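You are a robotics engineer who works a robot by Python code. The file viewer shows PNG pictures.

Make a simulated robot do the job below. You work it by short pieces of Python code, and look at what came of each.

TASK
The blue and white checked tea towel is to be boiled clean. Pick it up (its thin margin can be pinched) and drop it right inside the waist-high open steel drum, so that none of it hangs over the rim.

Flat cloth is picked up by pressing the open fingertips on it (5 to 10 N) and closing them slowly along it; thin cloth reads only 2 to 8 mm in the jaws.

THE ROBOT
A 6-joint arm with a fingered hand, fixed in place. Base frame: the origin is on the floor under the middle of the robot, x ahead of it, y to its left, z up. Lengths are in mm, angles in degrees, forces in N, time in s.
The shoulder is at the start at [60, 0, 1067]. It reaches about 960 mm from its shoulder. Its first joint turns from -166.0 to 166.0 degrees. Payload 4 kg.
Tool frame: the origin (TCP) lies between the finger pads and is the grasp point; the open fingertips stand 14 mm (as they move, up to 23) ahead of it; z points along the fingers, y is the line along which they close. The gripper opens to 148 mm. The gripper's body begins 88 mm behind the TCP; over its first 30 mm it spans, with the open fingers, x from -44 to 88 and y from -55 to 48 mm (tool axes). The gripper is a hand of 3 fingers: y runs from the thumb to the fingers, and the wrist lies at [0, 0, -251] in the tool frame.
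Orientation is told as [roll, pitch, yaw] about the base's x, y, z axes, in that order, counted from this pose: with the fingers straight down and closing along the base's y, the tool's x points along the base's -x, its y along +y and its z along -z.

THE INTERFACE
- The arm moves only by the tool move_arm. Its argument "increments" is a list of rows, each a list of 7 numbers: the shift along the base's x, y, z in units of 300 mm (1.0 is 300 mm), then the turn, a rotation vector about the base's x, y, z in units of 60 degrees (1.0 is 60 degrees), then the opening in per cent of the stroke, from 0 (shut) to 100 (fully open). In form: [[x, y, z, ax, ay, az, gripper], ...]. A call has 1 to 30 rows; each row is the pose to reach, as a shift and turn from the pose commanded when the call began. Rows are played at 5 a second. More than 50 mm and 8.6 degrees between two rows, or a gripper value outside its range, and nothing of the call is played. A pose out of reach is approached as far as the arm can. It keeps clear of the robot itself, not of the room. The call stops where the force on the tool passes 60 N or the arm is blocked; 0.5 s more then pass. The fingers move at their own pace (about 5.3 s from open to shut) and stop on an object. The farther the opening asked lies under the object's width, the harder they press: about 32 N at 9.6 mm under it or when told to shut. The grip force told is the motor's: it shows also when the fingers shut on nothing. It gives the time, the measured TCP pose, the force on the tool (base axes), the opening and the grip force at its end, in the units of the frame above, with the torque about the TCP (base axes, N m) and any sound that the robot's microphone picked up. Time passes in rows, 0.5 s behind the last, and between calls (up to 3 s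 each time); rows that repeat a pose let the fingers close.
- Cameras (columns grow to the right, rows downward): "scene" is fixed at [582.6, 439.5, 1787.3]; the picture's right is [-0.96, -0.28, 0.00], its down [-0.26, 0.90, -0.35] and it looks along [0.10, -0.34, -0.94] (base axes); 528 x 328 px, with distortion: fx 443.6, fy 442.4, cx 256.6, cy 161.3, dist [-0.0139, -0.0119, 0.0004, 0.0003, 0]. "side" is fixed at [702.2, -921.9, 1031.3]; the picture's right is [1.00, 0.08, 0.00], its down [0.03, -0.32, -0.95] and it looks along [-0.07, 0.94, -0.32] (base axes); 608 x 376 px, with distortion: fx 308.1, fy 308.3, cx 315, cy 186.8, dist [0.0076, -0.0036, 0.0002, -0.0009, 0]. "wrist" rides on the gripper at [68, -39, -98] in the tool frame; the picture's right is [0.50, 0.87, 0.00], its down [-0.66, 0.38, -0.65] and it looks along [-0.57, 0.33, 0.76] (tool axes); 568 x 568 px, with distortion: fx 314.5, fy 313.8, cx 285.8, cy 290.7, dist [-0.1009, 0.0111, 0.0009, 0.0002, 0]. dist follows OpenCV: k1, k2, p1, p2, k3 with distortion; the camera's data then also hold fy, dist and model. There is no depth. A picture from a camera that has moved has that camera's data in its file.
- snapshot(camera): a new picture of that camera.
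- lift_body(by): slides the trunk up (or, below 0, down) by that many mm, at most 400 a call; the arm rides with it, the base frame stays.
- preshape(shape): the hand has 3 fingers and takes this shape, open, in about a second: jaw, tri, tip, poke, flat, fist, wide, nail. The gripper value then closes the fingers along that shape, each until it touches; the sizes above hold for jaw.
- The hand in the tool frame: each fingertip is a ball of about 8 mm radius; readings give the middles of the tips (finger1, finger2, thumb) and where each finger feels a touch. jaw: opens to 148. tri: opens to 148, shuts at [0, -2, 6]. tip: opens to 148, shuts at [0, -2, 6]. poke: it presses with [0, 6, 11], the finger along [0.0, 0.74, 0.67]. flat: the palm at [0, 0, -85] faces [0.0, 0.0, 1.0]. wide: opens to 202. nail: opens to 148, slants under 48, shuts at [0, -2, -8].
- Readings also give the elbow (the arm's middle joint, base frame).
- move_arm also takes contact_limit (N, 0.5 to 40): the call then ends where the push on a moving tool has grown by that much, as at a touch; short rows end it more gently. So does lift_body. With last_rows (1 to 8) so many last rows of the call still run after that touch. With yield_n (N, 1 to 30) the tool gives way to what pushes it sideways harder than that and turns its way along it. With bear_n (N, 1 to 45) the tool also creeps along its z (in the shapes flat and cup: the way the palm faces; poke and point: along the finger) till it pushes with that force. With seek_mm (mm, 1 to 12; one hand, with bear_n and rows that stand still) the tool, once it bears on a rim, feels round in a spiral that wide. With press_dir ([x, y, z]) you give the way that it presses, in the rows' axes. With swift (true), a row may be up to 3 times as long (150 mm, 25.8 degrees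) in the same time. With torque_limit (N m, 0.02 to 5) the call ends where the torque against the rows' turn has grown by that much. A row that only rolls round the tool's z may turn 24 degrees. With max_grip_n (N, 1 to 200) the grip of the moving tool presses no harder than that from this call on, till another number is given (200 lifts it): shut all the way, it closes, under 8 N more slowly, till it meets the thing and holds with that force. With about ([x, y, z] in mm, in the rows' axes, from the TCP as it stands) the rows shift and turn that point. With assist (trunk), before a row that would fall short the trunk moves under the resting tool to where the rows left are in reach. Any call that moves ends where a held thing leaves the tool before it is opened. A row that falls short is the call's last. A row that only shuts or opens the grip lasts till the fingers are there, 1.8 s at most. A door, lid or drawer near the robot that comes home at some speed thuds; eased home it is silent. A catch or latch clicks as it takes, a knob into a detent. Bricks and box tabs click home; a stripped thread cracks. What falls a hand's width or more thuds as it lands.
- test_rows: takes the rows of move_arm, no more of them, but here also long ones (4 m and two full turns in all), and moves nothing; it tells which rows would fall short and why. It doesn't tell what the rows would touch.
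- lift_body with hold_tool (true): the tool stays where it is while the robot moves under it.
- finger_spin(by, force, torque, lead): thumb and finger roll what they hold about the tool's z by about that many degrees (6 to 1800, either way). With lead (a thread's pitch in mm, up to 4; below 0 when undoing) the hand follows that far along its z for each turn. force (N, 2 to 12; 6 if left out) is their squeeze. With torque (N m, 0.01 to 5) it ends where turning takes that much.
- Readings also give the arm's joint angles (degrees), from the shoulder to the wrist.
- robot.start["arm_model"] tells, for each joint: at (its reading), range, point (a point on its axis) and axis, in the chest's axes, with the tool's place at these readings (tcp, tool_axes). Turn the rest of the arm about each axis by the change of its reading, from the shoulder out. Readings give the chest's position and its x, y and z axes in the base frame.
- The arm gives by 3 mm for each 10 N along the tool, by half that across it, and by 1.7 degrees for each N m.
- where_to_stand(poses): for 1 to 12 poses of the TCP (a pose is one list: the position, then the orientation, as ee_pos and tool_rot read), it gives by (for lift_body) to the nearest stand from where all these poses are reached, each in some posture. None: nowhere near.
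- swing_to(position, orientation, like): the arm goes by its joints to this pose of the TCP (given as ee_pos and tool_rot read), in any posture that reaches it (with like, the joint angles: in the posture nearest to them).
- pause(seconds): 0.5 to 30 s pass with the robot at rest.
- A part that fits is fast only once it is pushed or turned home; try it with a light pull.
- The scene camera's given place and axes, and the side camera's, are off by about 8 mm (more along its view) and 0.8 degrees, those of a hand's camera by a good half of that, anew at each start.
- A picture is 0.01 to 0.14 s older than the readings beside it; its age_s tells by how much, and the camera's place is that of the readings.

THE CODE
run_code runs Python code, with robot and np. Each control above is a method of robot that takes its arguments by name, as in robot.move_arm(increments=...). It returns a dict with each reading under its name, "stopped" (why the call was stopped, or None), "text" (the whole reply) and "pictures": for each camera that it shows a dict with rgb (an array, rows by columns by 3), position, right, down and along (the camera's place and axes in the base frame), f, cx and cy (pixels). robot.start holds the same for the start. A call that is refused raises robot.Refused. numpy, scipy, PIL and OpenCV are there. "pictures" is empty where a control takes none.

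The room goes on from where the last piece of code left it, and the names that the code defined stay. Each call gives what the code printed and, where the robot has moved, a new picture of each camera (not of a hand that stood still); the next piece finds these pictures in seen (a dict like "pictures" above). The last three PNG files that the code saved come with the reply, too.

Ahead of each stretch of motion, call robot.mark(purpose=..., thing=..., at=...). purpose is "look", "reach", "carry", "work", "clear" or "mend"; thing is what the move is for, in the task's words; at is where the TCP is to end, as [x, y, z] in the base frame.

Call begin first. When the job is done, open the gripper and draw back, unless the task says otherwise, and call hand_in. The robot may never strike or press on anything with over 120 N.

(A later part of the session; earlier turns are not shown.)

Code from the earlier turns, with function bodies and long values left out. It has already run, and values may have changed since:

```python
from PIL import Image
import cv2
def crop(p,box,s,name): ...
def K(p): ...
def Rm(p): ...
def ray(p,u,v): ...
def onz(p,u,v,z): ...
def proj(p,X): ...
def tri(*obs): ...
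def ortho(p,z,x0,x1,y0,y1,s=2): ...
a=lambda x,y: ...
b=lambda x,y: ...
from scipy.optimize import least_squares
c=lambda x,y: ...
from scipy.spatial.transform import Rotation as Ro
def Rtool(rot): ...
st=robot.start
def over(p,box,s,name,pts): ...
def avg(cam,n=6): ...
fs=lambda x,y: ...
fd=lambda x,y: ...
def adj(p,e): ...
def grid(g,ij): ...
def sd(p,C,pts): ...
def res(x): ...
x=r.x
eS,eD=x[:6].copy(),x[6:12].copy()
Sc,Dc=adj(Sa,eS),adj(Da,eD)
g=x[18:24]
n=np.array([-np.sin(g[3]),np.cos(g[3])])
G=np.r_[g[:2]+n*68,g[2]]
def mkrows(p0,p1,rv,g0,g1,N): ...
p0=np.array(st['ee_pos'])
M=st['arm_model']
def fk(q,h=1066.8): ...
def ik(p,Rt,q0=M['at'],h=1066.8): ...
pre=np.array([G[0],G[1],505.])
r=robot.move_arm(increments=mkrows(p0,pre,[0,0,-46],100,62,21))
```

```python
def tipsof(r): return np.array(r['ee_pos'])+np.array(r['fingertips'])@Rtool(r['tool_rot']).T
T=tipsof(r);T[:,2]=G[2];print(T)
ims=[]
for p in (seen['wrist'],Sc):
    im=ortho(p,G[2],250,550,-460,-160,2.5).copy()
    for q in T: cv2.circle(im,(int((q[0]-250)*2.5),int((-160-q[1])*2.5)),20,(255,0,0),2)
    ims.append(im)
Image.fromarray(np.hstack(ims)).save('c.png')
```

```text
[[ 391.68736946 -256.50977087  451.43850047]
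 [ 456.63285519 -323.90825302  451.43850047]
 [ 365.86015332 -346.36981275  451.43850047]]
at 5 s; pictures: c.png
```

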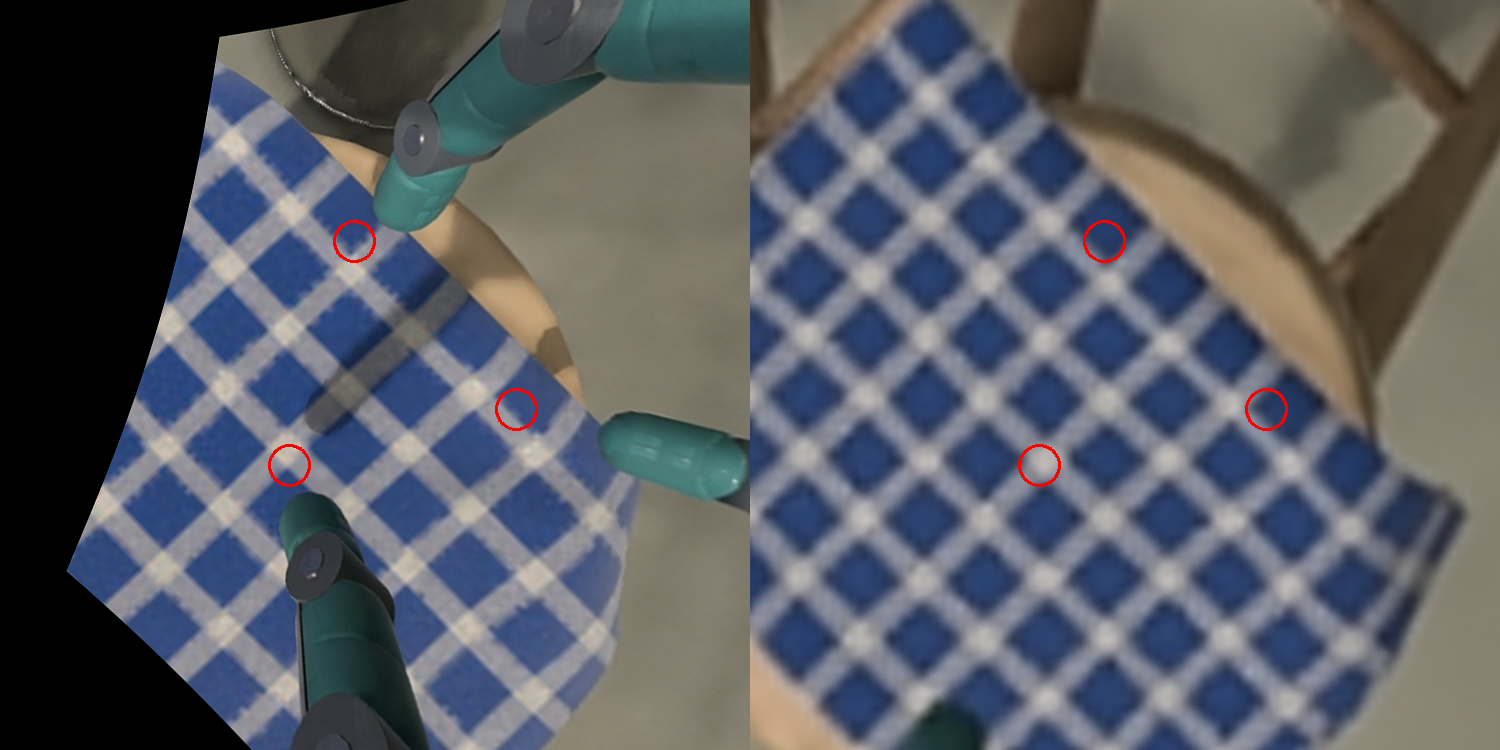

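```python
rows=[[0,0,-d/300,0,0,0,62] for d in [5,10,15,20,25,29,32,35,37,39,41,43,45,47,49,51]]
r=robot.move_arm(increments=rows,contact_limit=4)
print(r['text'])
```

```text
time_s: 8.0
ee_pos: [404.9, -308.2, 466.3]
tool_rot: [0.0, 0.1, -46.0]
contact_force: [0.6, -0.2, 2.3]
wrist_torque: [0.01, -0.05, 0.02]
finger_gap: 92.5
gripper_force: 0.0
shape: jaw
fingertips: [[46.5, 27.4, 5.7], [-47.1, 27.3, 6.3], [0.1, -53.9, 6.3]]
joint angles: [41.8, 90.7, 0.0, 83.1, -2.2, 7.3, -87.2]
elbow: [352.3, -261.4, 1023.3]
joints allow a turn about the tool's z of: [260.0, -90.0]
trunk travel left (down, up): [-498.0, 92.0]
chest position: [-0.1, -0.5, 1067.3]
chest axes: [[1.0, 0.0, -0.0004], [0.0, 1.0, 0.0004], [0.0004, -0.0004, 1.0]]
stopped in row 12: the force on the tool changed by as much as was asked; the commanded pose now lies on the row's line, as far along as the tool got
at 8 s; pictures: scene, wrist, side
```

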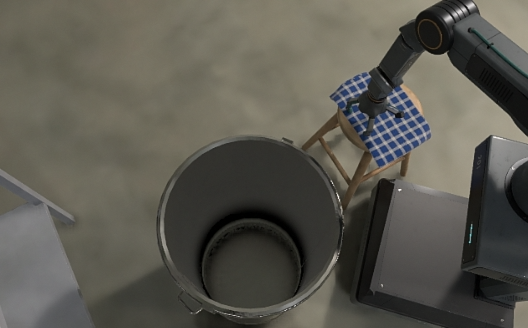

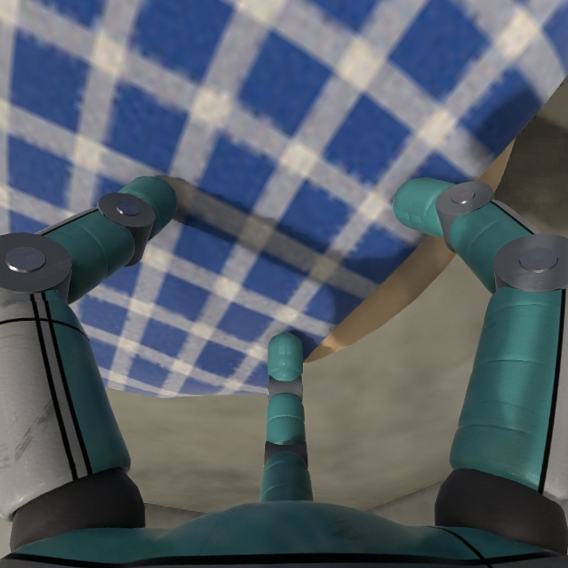

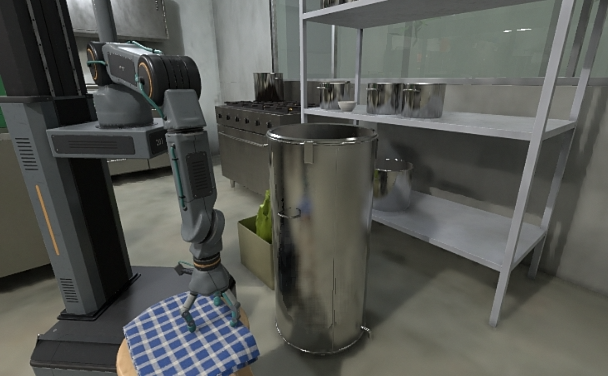

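```python
robot.mark(purpose="reach",thing="blue and white checked tea towel",at=[405.,-308.,465.])
rows=[[0,0,0,0,0,0,62]]*2+[[0,0,0,0,0,0,float(v)] for v in np.linspace(62,0,22)[1:]]+[[0,0,0,0,0,0,0]]*2
r=robot.move_arm(increments=rows,bear_n=8)
print(r['text'])
```

```text
time_s: 18.4
ee_pos: [404.9, -310.4, 465.0]
tool_rot: [0.0, 0.1, -46.0]
contact_force: [-1.3, -2.4, 7.4]
mean force: [-0.24, -0.09, 7.25]
wrist_torque: [-0.01, 0.0, 0.02]
finger_gap: 25.7
gripper_force: 31.3
shape: jaw
fingertips: [[12.1, 6.3, 3.2], [-9.1, 5.0, 1.9], [0.0, -13.4, 1.0]]
joint angles: [41.9, 91.1, 0.0, 82.6, -1.7, 7.3, -87.9]
elbow: [349.7, -262.5, 1019.8]
joints allow a turn about the tool's z of: [260.0, -90.0]
trunk travel left (down, up): [-498.0, 92.0]
chest position: [-0.4, -0.3, 1067.4]
chest axes: [[1.0, 0.0, -0.0001], [0.0, 1.0, 0.0003], [0.0001, -0.0003, 1.0]]
at 18 s; pictures: scene, wrist, side
```

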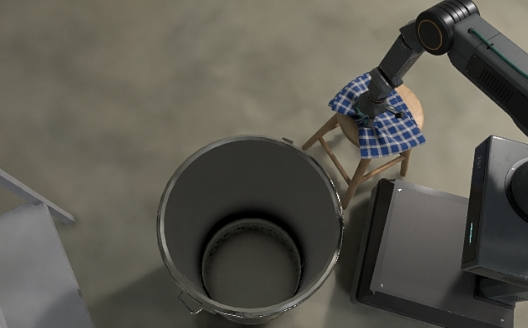

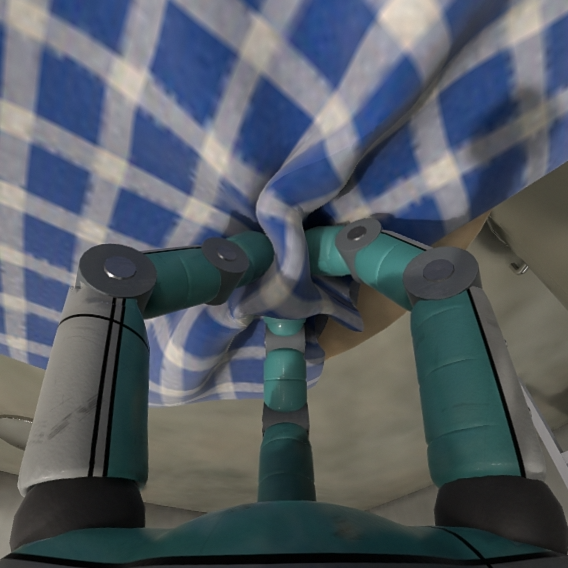

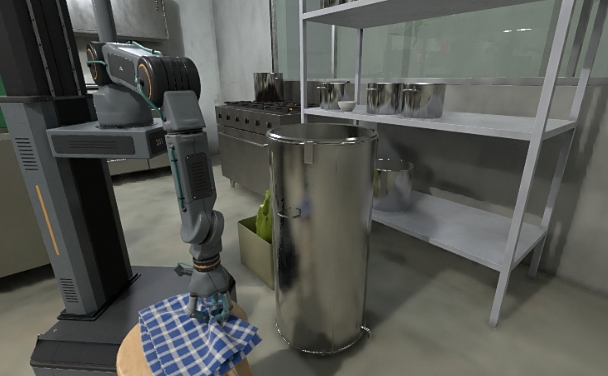

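```python
robot.mark(purpose="carry",thing="blue and white checked tea towel",at=[645.,217.,950.])
p=np.array(r['ee_pos'])
r=robot.move_arm(increments=mkrows(p,[p[0]+15,p[1],1000],[0,0,0],0,0,24))
print(r['text'])
```

```text
time_s: 23.6
ee_pos: [419.0, -309.3, 995.6]
tool_rot: [0.0, 0.2, -46.0]
contact_force: [-1.0, -0.9, -1.8]
wrist_torque: [0.03, -0.05, 0.02]
finger_gap: 24.2
gripper_force: 32.0
shape: jaw
fingertips: [[10.4, 6.0, 2.6], [-7.5, 4.6, 0.8], [-0.7, -12.0, 0.5]]
joint angles: [40.7, 25.2, 0.0, 101.6, -16.8, 62.2, -101.5]
elbow: [213.7, -131.2, 1407.4]
joints allow a turn about the tool's z of: [270.0, -70.0]
trunk travel left (down, up): [-498.0, 92.0]
chest position: [-0.2, -0.3, 1067.4]
chest axes: [[1.0, 0.0, -0.0003], [0.0, 1.0, 0.0002], [0.0003, -0.0002, 1.0]]
at 24 s; pictures: scene, wrist, side
```

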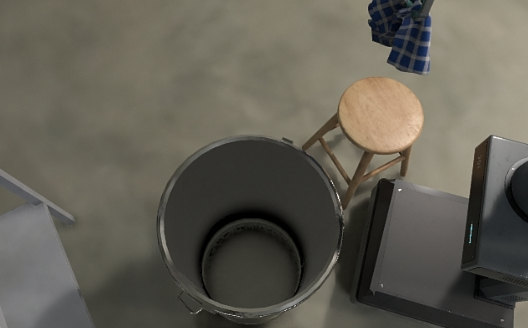

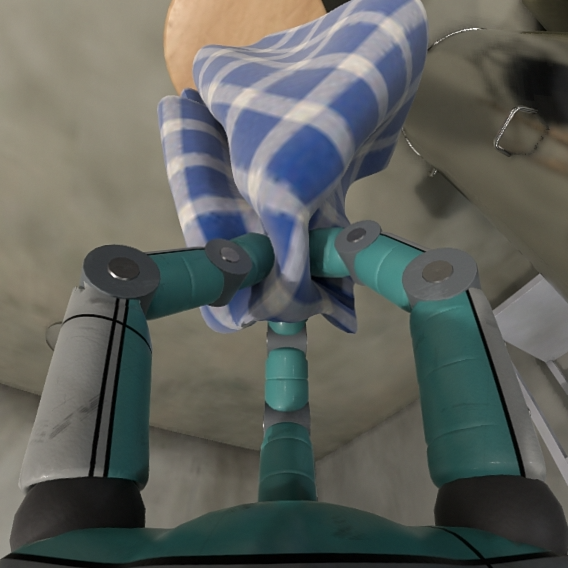

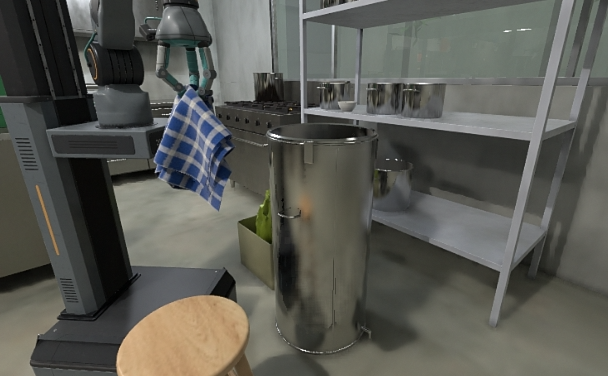

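```python
d=adj(seen['side'],eD);s=adj(seen['scene'],eS)
for uv in [(219,211),(155,162),(233,147),(170,186)]:
    o,v=ray(d,*uv)
    print(uv,[ (o+v*(y-o[1])/v[1]).round() for y in (-400,-310,-220)])
crop(d,(130,60,280,230),5,'a.png');crop(s,(330,0,470,160),6,'b.png')
# shelf post / edges
for uv in [(75,221),(45,203),(0,168)]: print([onz(s,*uv,z).round() for z in (0,300,900)])
from scipy.interpolate import CubicSpline
p=np.array(r['ee_pos']);Rc=Rtool(r['tool_rot'])
def bez(P,N):
    P=np.array(P,float);t=np.linspace(0,1,500)[:,None]
    C=(1-t)**3*P[0]+3*(1-t)**2*t*P[1]+3*(1-t)*t**2*P[2]+t**3*P[3]
    L=np.r_[0,np.cumsum(np.linalg.norm(np.diff(C,axis=0),axis=1))]
    k=(1-np.cos(np.pi*np.arange(1,N+1)/N))/2
    return np.stack([np.interp(k*L[-1],L,C[:,i]) for i in range(3)],1),k
Rt=Ro.from_rotvec(np.radians(12)*np.array([np.sin(np.radians(20)),-np.cos(np.radians(20)),0])).as_matrix()@Rtool([0,0,5])
rv=Ro.from_matrix(Rt@Rc.T).as_rotvec(degrees=True)
C,k=bez([p,p+[20,10,220],[570,-90,1195],[645,217,1190]],26)
rows=[list(map(float,np.r_[(c_-p)/300,rv*k_/60,0])) for c_,k_ in zip(C,k)]
print(np.c_[C,np.hypot(C[:,0]-645,C[:,1]-217)].round())
print(ik(C[-1],Rt),robot.test_rows(increments=rows)['text'])
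```

```text
(219, 211) [array([ 485., -400.,  791.]), array([ 447., -310.,  750.]), array([ 409., -220.,  710.])]
(155, 162) [array([ 376., -400.,  884.]), array([ 320., -310.,  859.]), array([ 263., -220.,  835.])]
(233, 147) [array([ 522., -400.,  914.]), array([ 491., -310.,  894.]), array([ 460., -220.,  875.])]
(170, 186) [array([ 397., -400.,  839.]), array([ 344., -310.,  806.]), array([ 291., -220.,  774.])]
[array([1396.,  233.,    0.]), array([1259.,  267.,  300.]), array([984., 337., 900.])]
[array([1549.,  198.,   -0.]), array([1386.,  238.,  300.]), array([1060.,  319.,  900.])]
[array([1805.,  111.,    0.]), array([1599.,  166.,  300.]), array([1187.,  276.,  900.])]
[[ 419. -309.  998.  573.]
 [ 420. -309. 1005.  572.]
 [ 421. -308. 1017.  570.]
 [ 424. -305. 1034.  567.]
 [ 428. -301. 1054.  561.]
 [ 434. -293. 1077.  552.]
 [ 443. -280. 1101.  536.]
 [ 455. -261. 1125.  515.]
 [ 470. -237. 1145.  487.]
 [ 486. -208. 1161.  453.]
 [ 503. -175. 1173.  417.]
 [ 520. -139. 1181.  378.]
 [ 537. -103. 1187.  337.]
 [ 553.  -65. 1190.  297.]
 [ 568.  -28. 1192.  257.]
 [ 582.    8. 1193.  218.]
 [ 594.   43. 1193.  181.]
 [ 605.   77. 1193.  146.]
 [ 615.  107. 1192.  114.]
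 [ 623.  135. 1192.   85.]
 [ 630.  159. 1191.   60.]
 [ 635.  179. 1191.   39.]
 [ 640.  196. 1190.   22.]
 [ 643.  207. 1190.   10.]
 [ 644.  215. 1190.    2.]
 [ 645.  217. 1190.    0.]]
(array([ -20.4,   37.1,   -0. ,   45.5,  -32.3,  103.2, -106.8]), np.float64(0.0)) every row is in reach
fingertips at the last pose, as now bent (base frame): [[635.0, 223.0, 1186.0], [653.0, 223.0, 1192.0], [647.0, 206.0, 1189.0]]
at 25 s; pictures: scene, wrist, side, a.png, b.png
```

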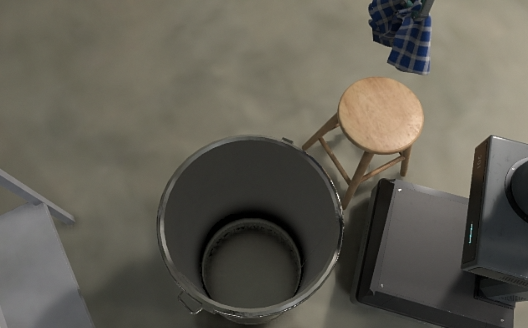

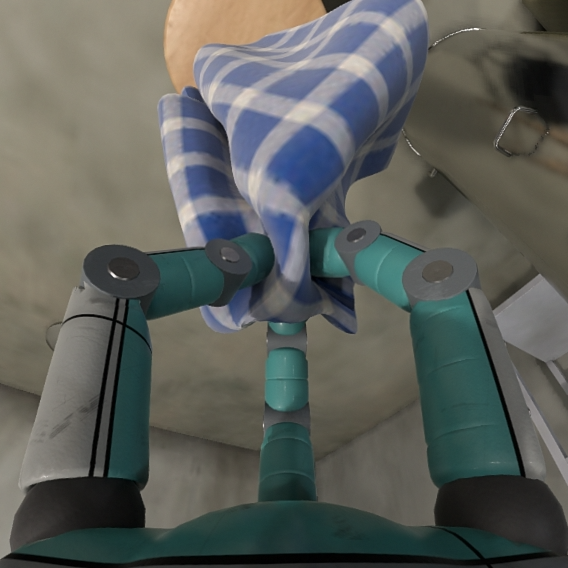

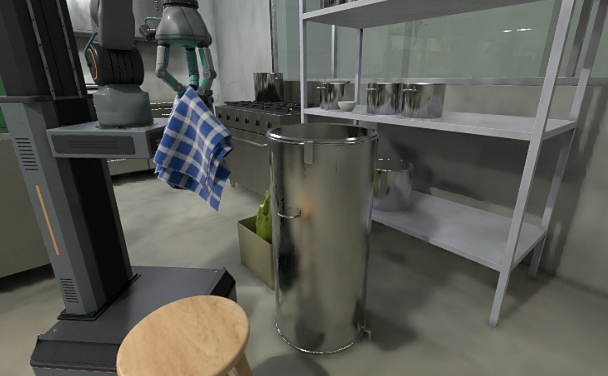

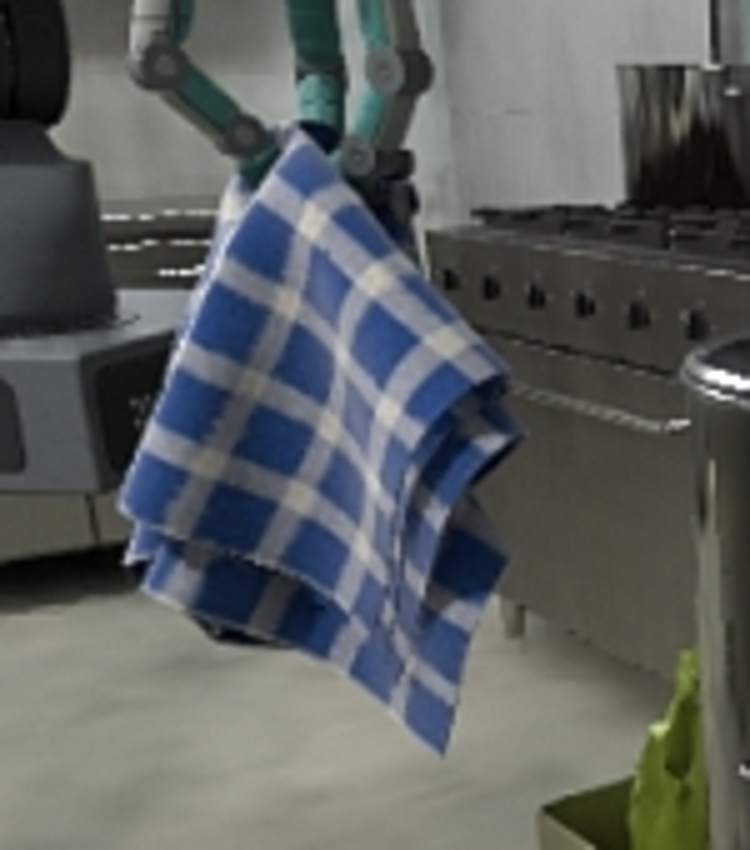

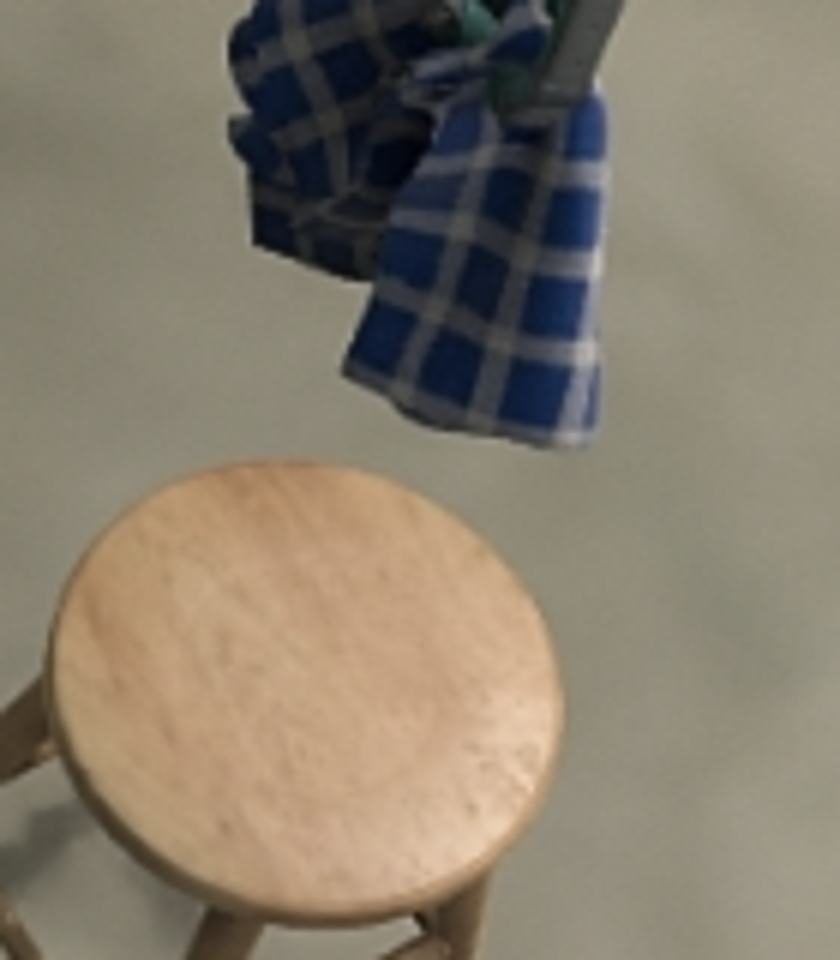

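```python
robot.mark(purpose="carry",thing="blue and white checked tea towel",at=[645.,217.,1190.])
r=robot.move_arm(increments=rows)
print(r['text'])
```

```text
time_s: 31.1
ee_pos: [645.6, 216.7, 1191.8]
tool_rot: [3.5, -11.8, 4.6]
contact_force: [0.0, -1.2, -0.6]
wrist_torque: [0.01, 0.03, -0.04]
finger_gap: 23.8
gripper_force: 32.1
shape: jaw
fingertips: [[8.8, 8.1, 3.3], [-8.1, 4.2, 1.5], [-0.7, -12.0, 0.5]]
joint angles: [-20.3, 37.1, 0.0, 44.9, -32.3, 103.5, -107.0]
elbow: [311.2, 93.9, 1357.3]
joints allow a turn about the tool's z of: [280.0, -60.0]
trunk travel left (down, up): [-498.0, 92.0]
chest position: [-0.7, 1.6, 1066.4]
chest axes: [[1.0, 0.0, -0.0006], [0.0, 1.0, -0.0008], [0.0006, 0.0008, 1.0]]
at 31 s; pictures: scene, wrist, side
```

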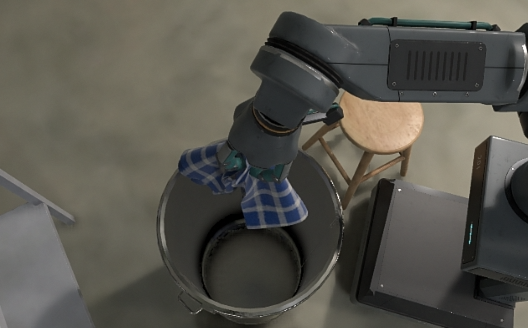

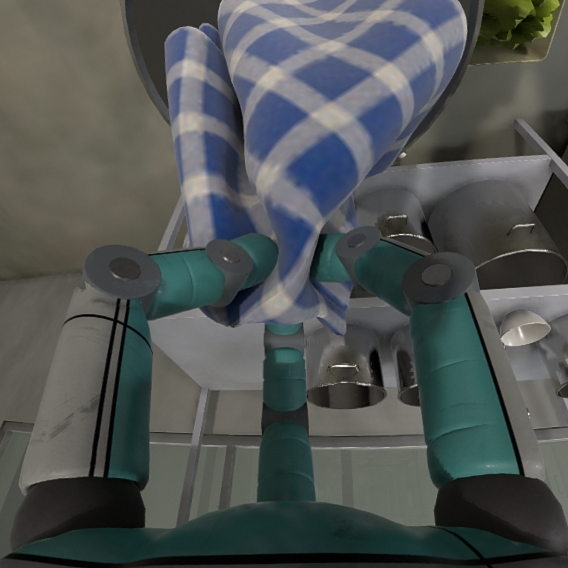

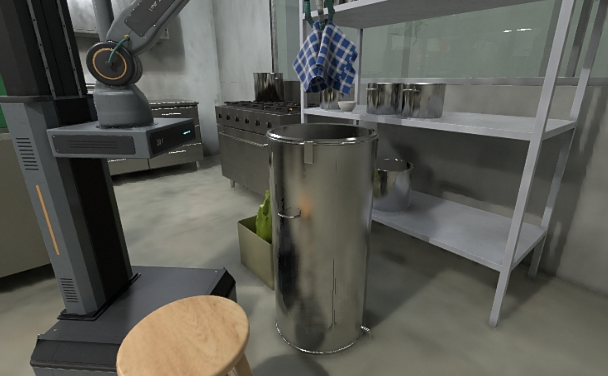

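```python
robot.mark(purpose="carry",thing="blue and white checked tea towel",at=[645.,217.,860.])
p=np.array(r['ee_pos']);Rc=Rtool(r['tool_rot'])
rv=Ro.from_matrix(Rtool([0,0,5])@Rc.T).as_rotvec(degrees=True)
r=robot.move_arm(increments=mkrows(p,[646,218,860],rv,0,0,15),)
print(r['text'])
```

```text
time_s: 34.9
ee_pos: [646.3, 218.0, 859.4]
tool_rot: [-0.3, -0.1, 5.1]
contact_force: [-0.1, -0.2, -0.3]
wrist_torque: [0.0, -0.06, -0.04]
finger_gap: 23.8
gripper_force: 32.1
shape: jaw
fingertips: [[8.8, 8.1, 3.3], [-8.1, 4.2, 1.5], [-0.7, -12.0, 0.5]]
joint angles: [-20.5, 55.7, 0.0, 68.6, -18.1, 65.3, -92.1]
elbow: [381.5, 121.3, 1258.8]
joints allow a turn about the tool's z of: [260.0, -80.0]
trunk travel left (down, up): [-498.0, 92.0]
chest position: [-0.4, 1.8, 1066.4]
chest axes: [[1.0, 0.0, -0.0009], [0.0, 1.0, -0.0009], [0.0009, 0.0009, 1.0]]
at 35 s; pictures: scene, wrist, side
```

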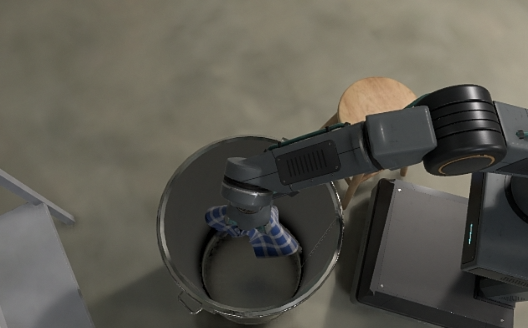

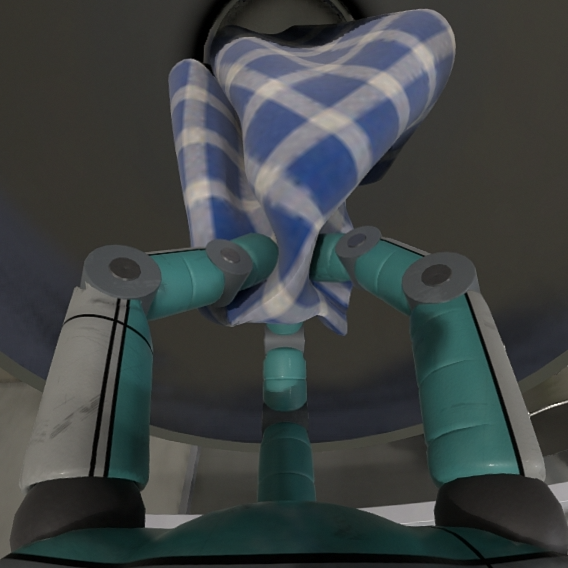

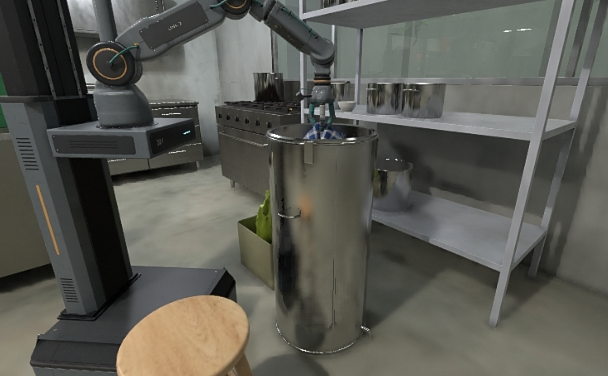

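```python
robot.mark(purpose="clear",thing="blue and white checked tea towel",at=[646.,218.,860.])
r=robot.move_arm(increments=[[0,0,0,0,0,0,float(v)] for v in (30,55,80)])
print(r['text'])
```

```text
time_s: 37.3
ee_pos: [646.9, 219.1, 859.1]
tool_rot: [-0.3, -0.1, 5.2]
contact_force: [0.6, -0.5, 0.3]
mean force: [-0.01, -0.17, -0.13]
wrist_torque: [0.02, -0.03, 0.0]
finger_gap: 117.7
gripper_force: 0.0
shape: jaw
fingertips: [[58.9, 34.5, 5.9], [-58.1, 34.7, 5.7], [-0.1, -67.3, 6.2]]
joint angles: [-20.5, 55.8, 0.0, 68.6, -18.1, 65.2, -92.1]
elbow: [381.5, 121.3, 1258.8]
joints allow a turn about the tool's z of: [260.0, -80.0]
trunk travel left (down, up): [-498.0, 92.0]
chest position: [-0.5, 1.7, 1066.4]
chest axes: [[1.0, 0.0, -0.0008], [0.0, 1.0, -0.0009], [0.0008, 0.0009, 1.0]]
at 37 s; pictures: scene, wrist, side
```

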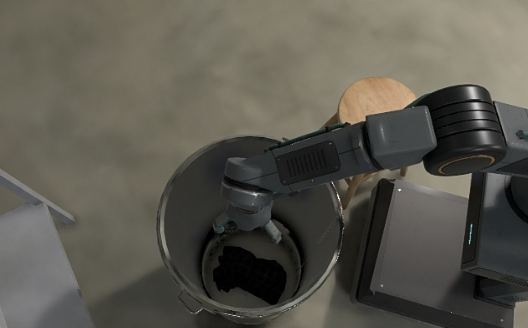

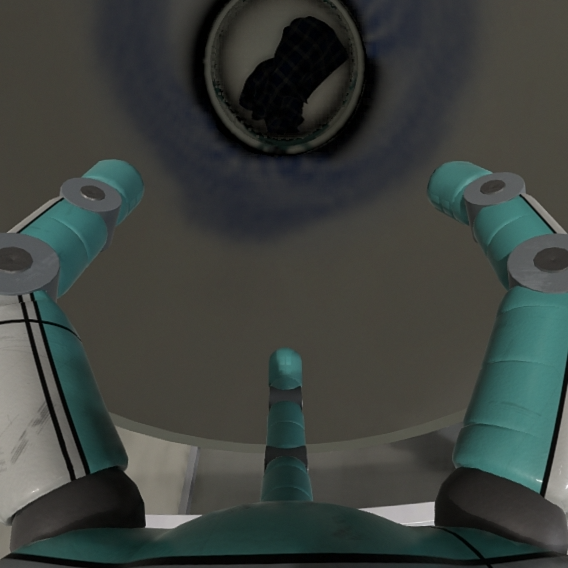

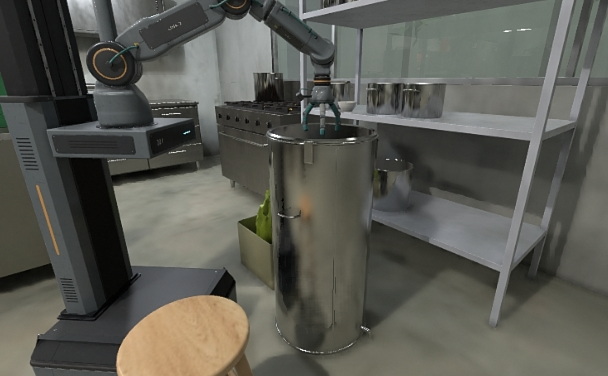

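```python
robot.mark(purpose="clear",thing="open steel drum",at=[560.,40.,1070.])
p=np.array(r['ee_pos'])
C,k=bez([p,p+[0,0,130],[620,160,1060],[560,40,1070]],13)
r=robot.move_arm(increments=[list(map(float,np.r_[(c_-p)/300,0,0,0,80+20*k_])) for c_,k_ in zip(C,k)])
print(r['text'])
q=dict(robot.snapshot(camera='scene')['pictures']['scene']);q['rgb']=255*(np.asarray(q['rgb'])/255.)**.5
crop(q,(140,60,440,328),3,'c.png')
```

```text
time_s: 41.3
ee_pos: [557.5, 40.8, 1069.9]
tool_rot: [-0.3, -0.1, 5.2]
contact_force: [-0.2, 0.4, 0.7]
wrist_torque: [-0.01, -0.03, 0.01]
finger_gap: 147.5
gripper_force: 0.1
shape: jaw
fingertips: [[71.8, 41.1, 6.2], [-71.7, 41.5, 5.6], [0.3, -82.2, 6.1]]
joint angles: [-4.7, 24.4, 0.0, 88.5, -22.8, 79.3, -112.7]
elbow: [257.5, 16.5, 1406.9]
joints allow a turn about the tool's z of: [280.0, -60.0]
trunk travel left (down, up): [-498.0, 92.0]
chest position: [-0.9, 1.3, 1066.4]
chest axes: [[1.0, 0.0, -0.0005], [0.0, 1.0, -0.0005], [0.0005, 0.0005, 1.0]]
at 41 s; pictures: scene, wrist, side, c.png
```

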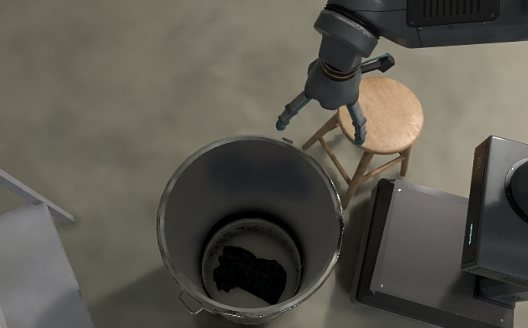

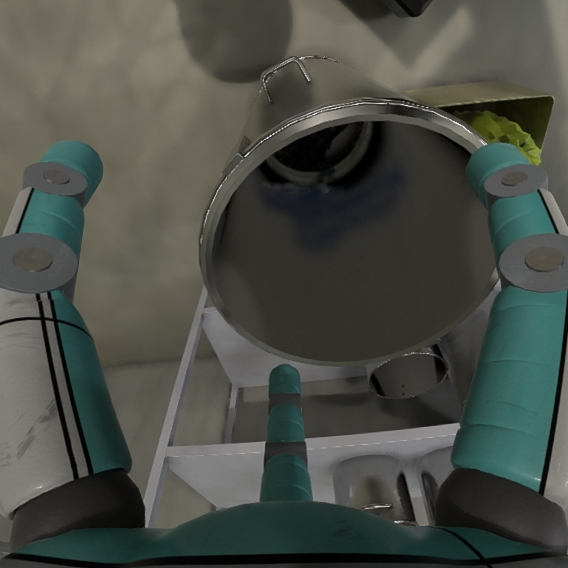

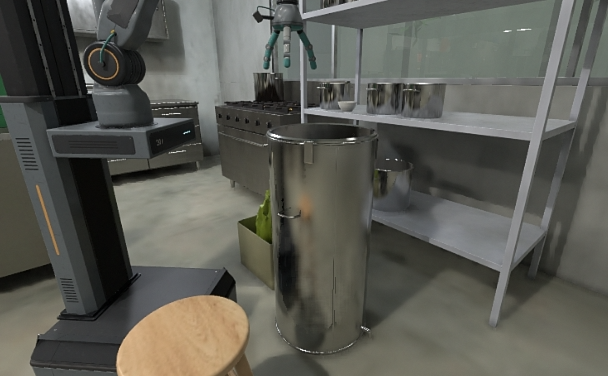

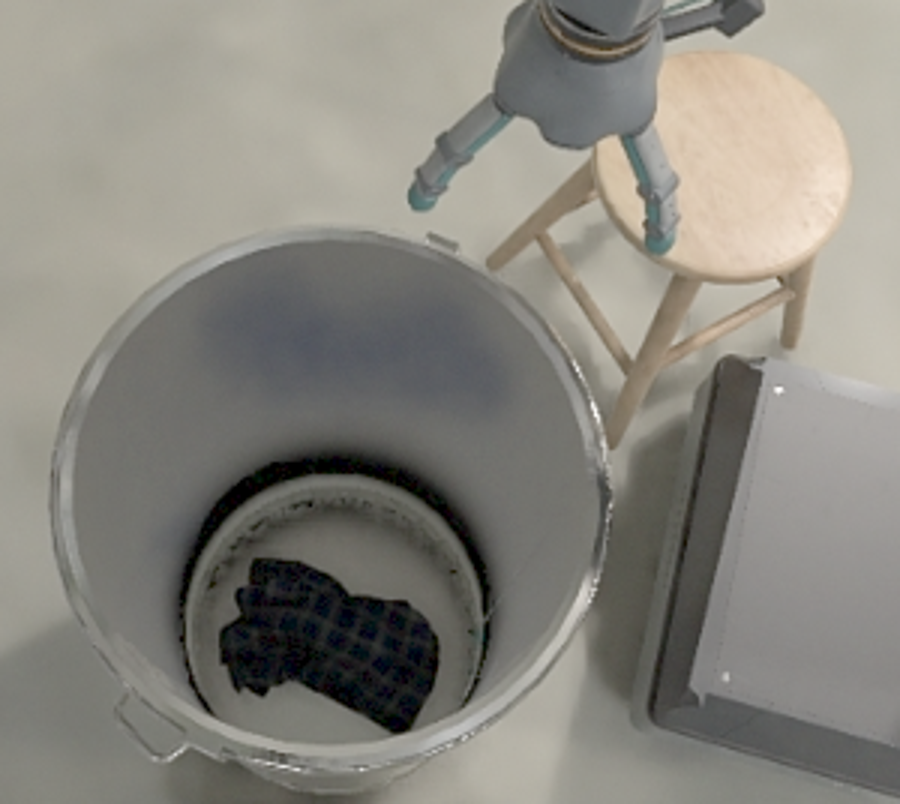

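Request:
hand_in()

```text
Handed in.
```

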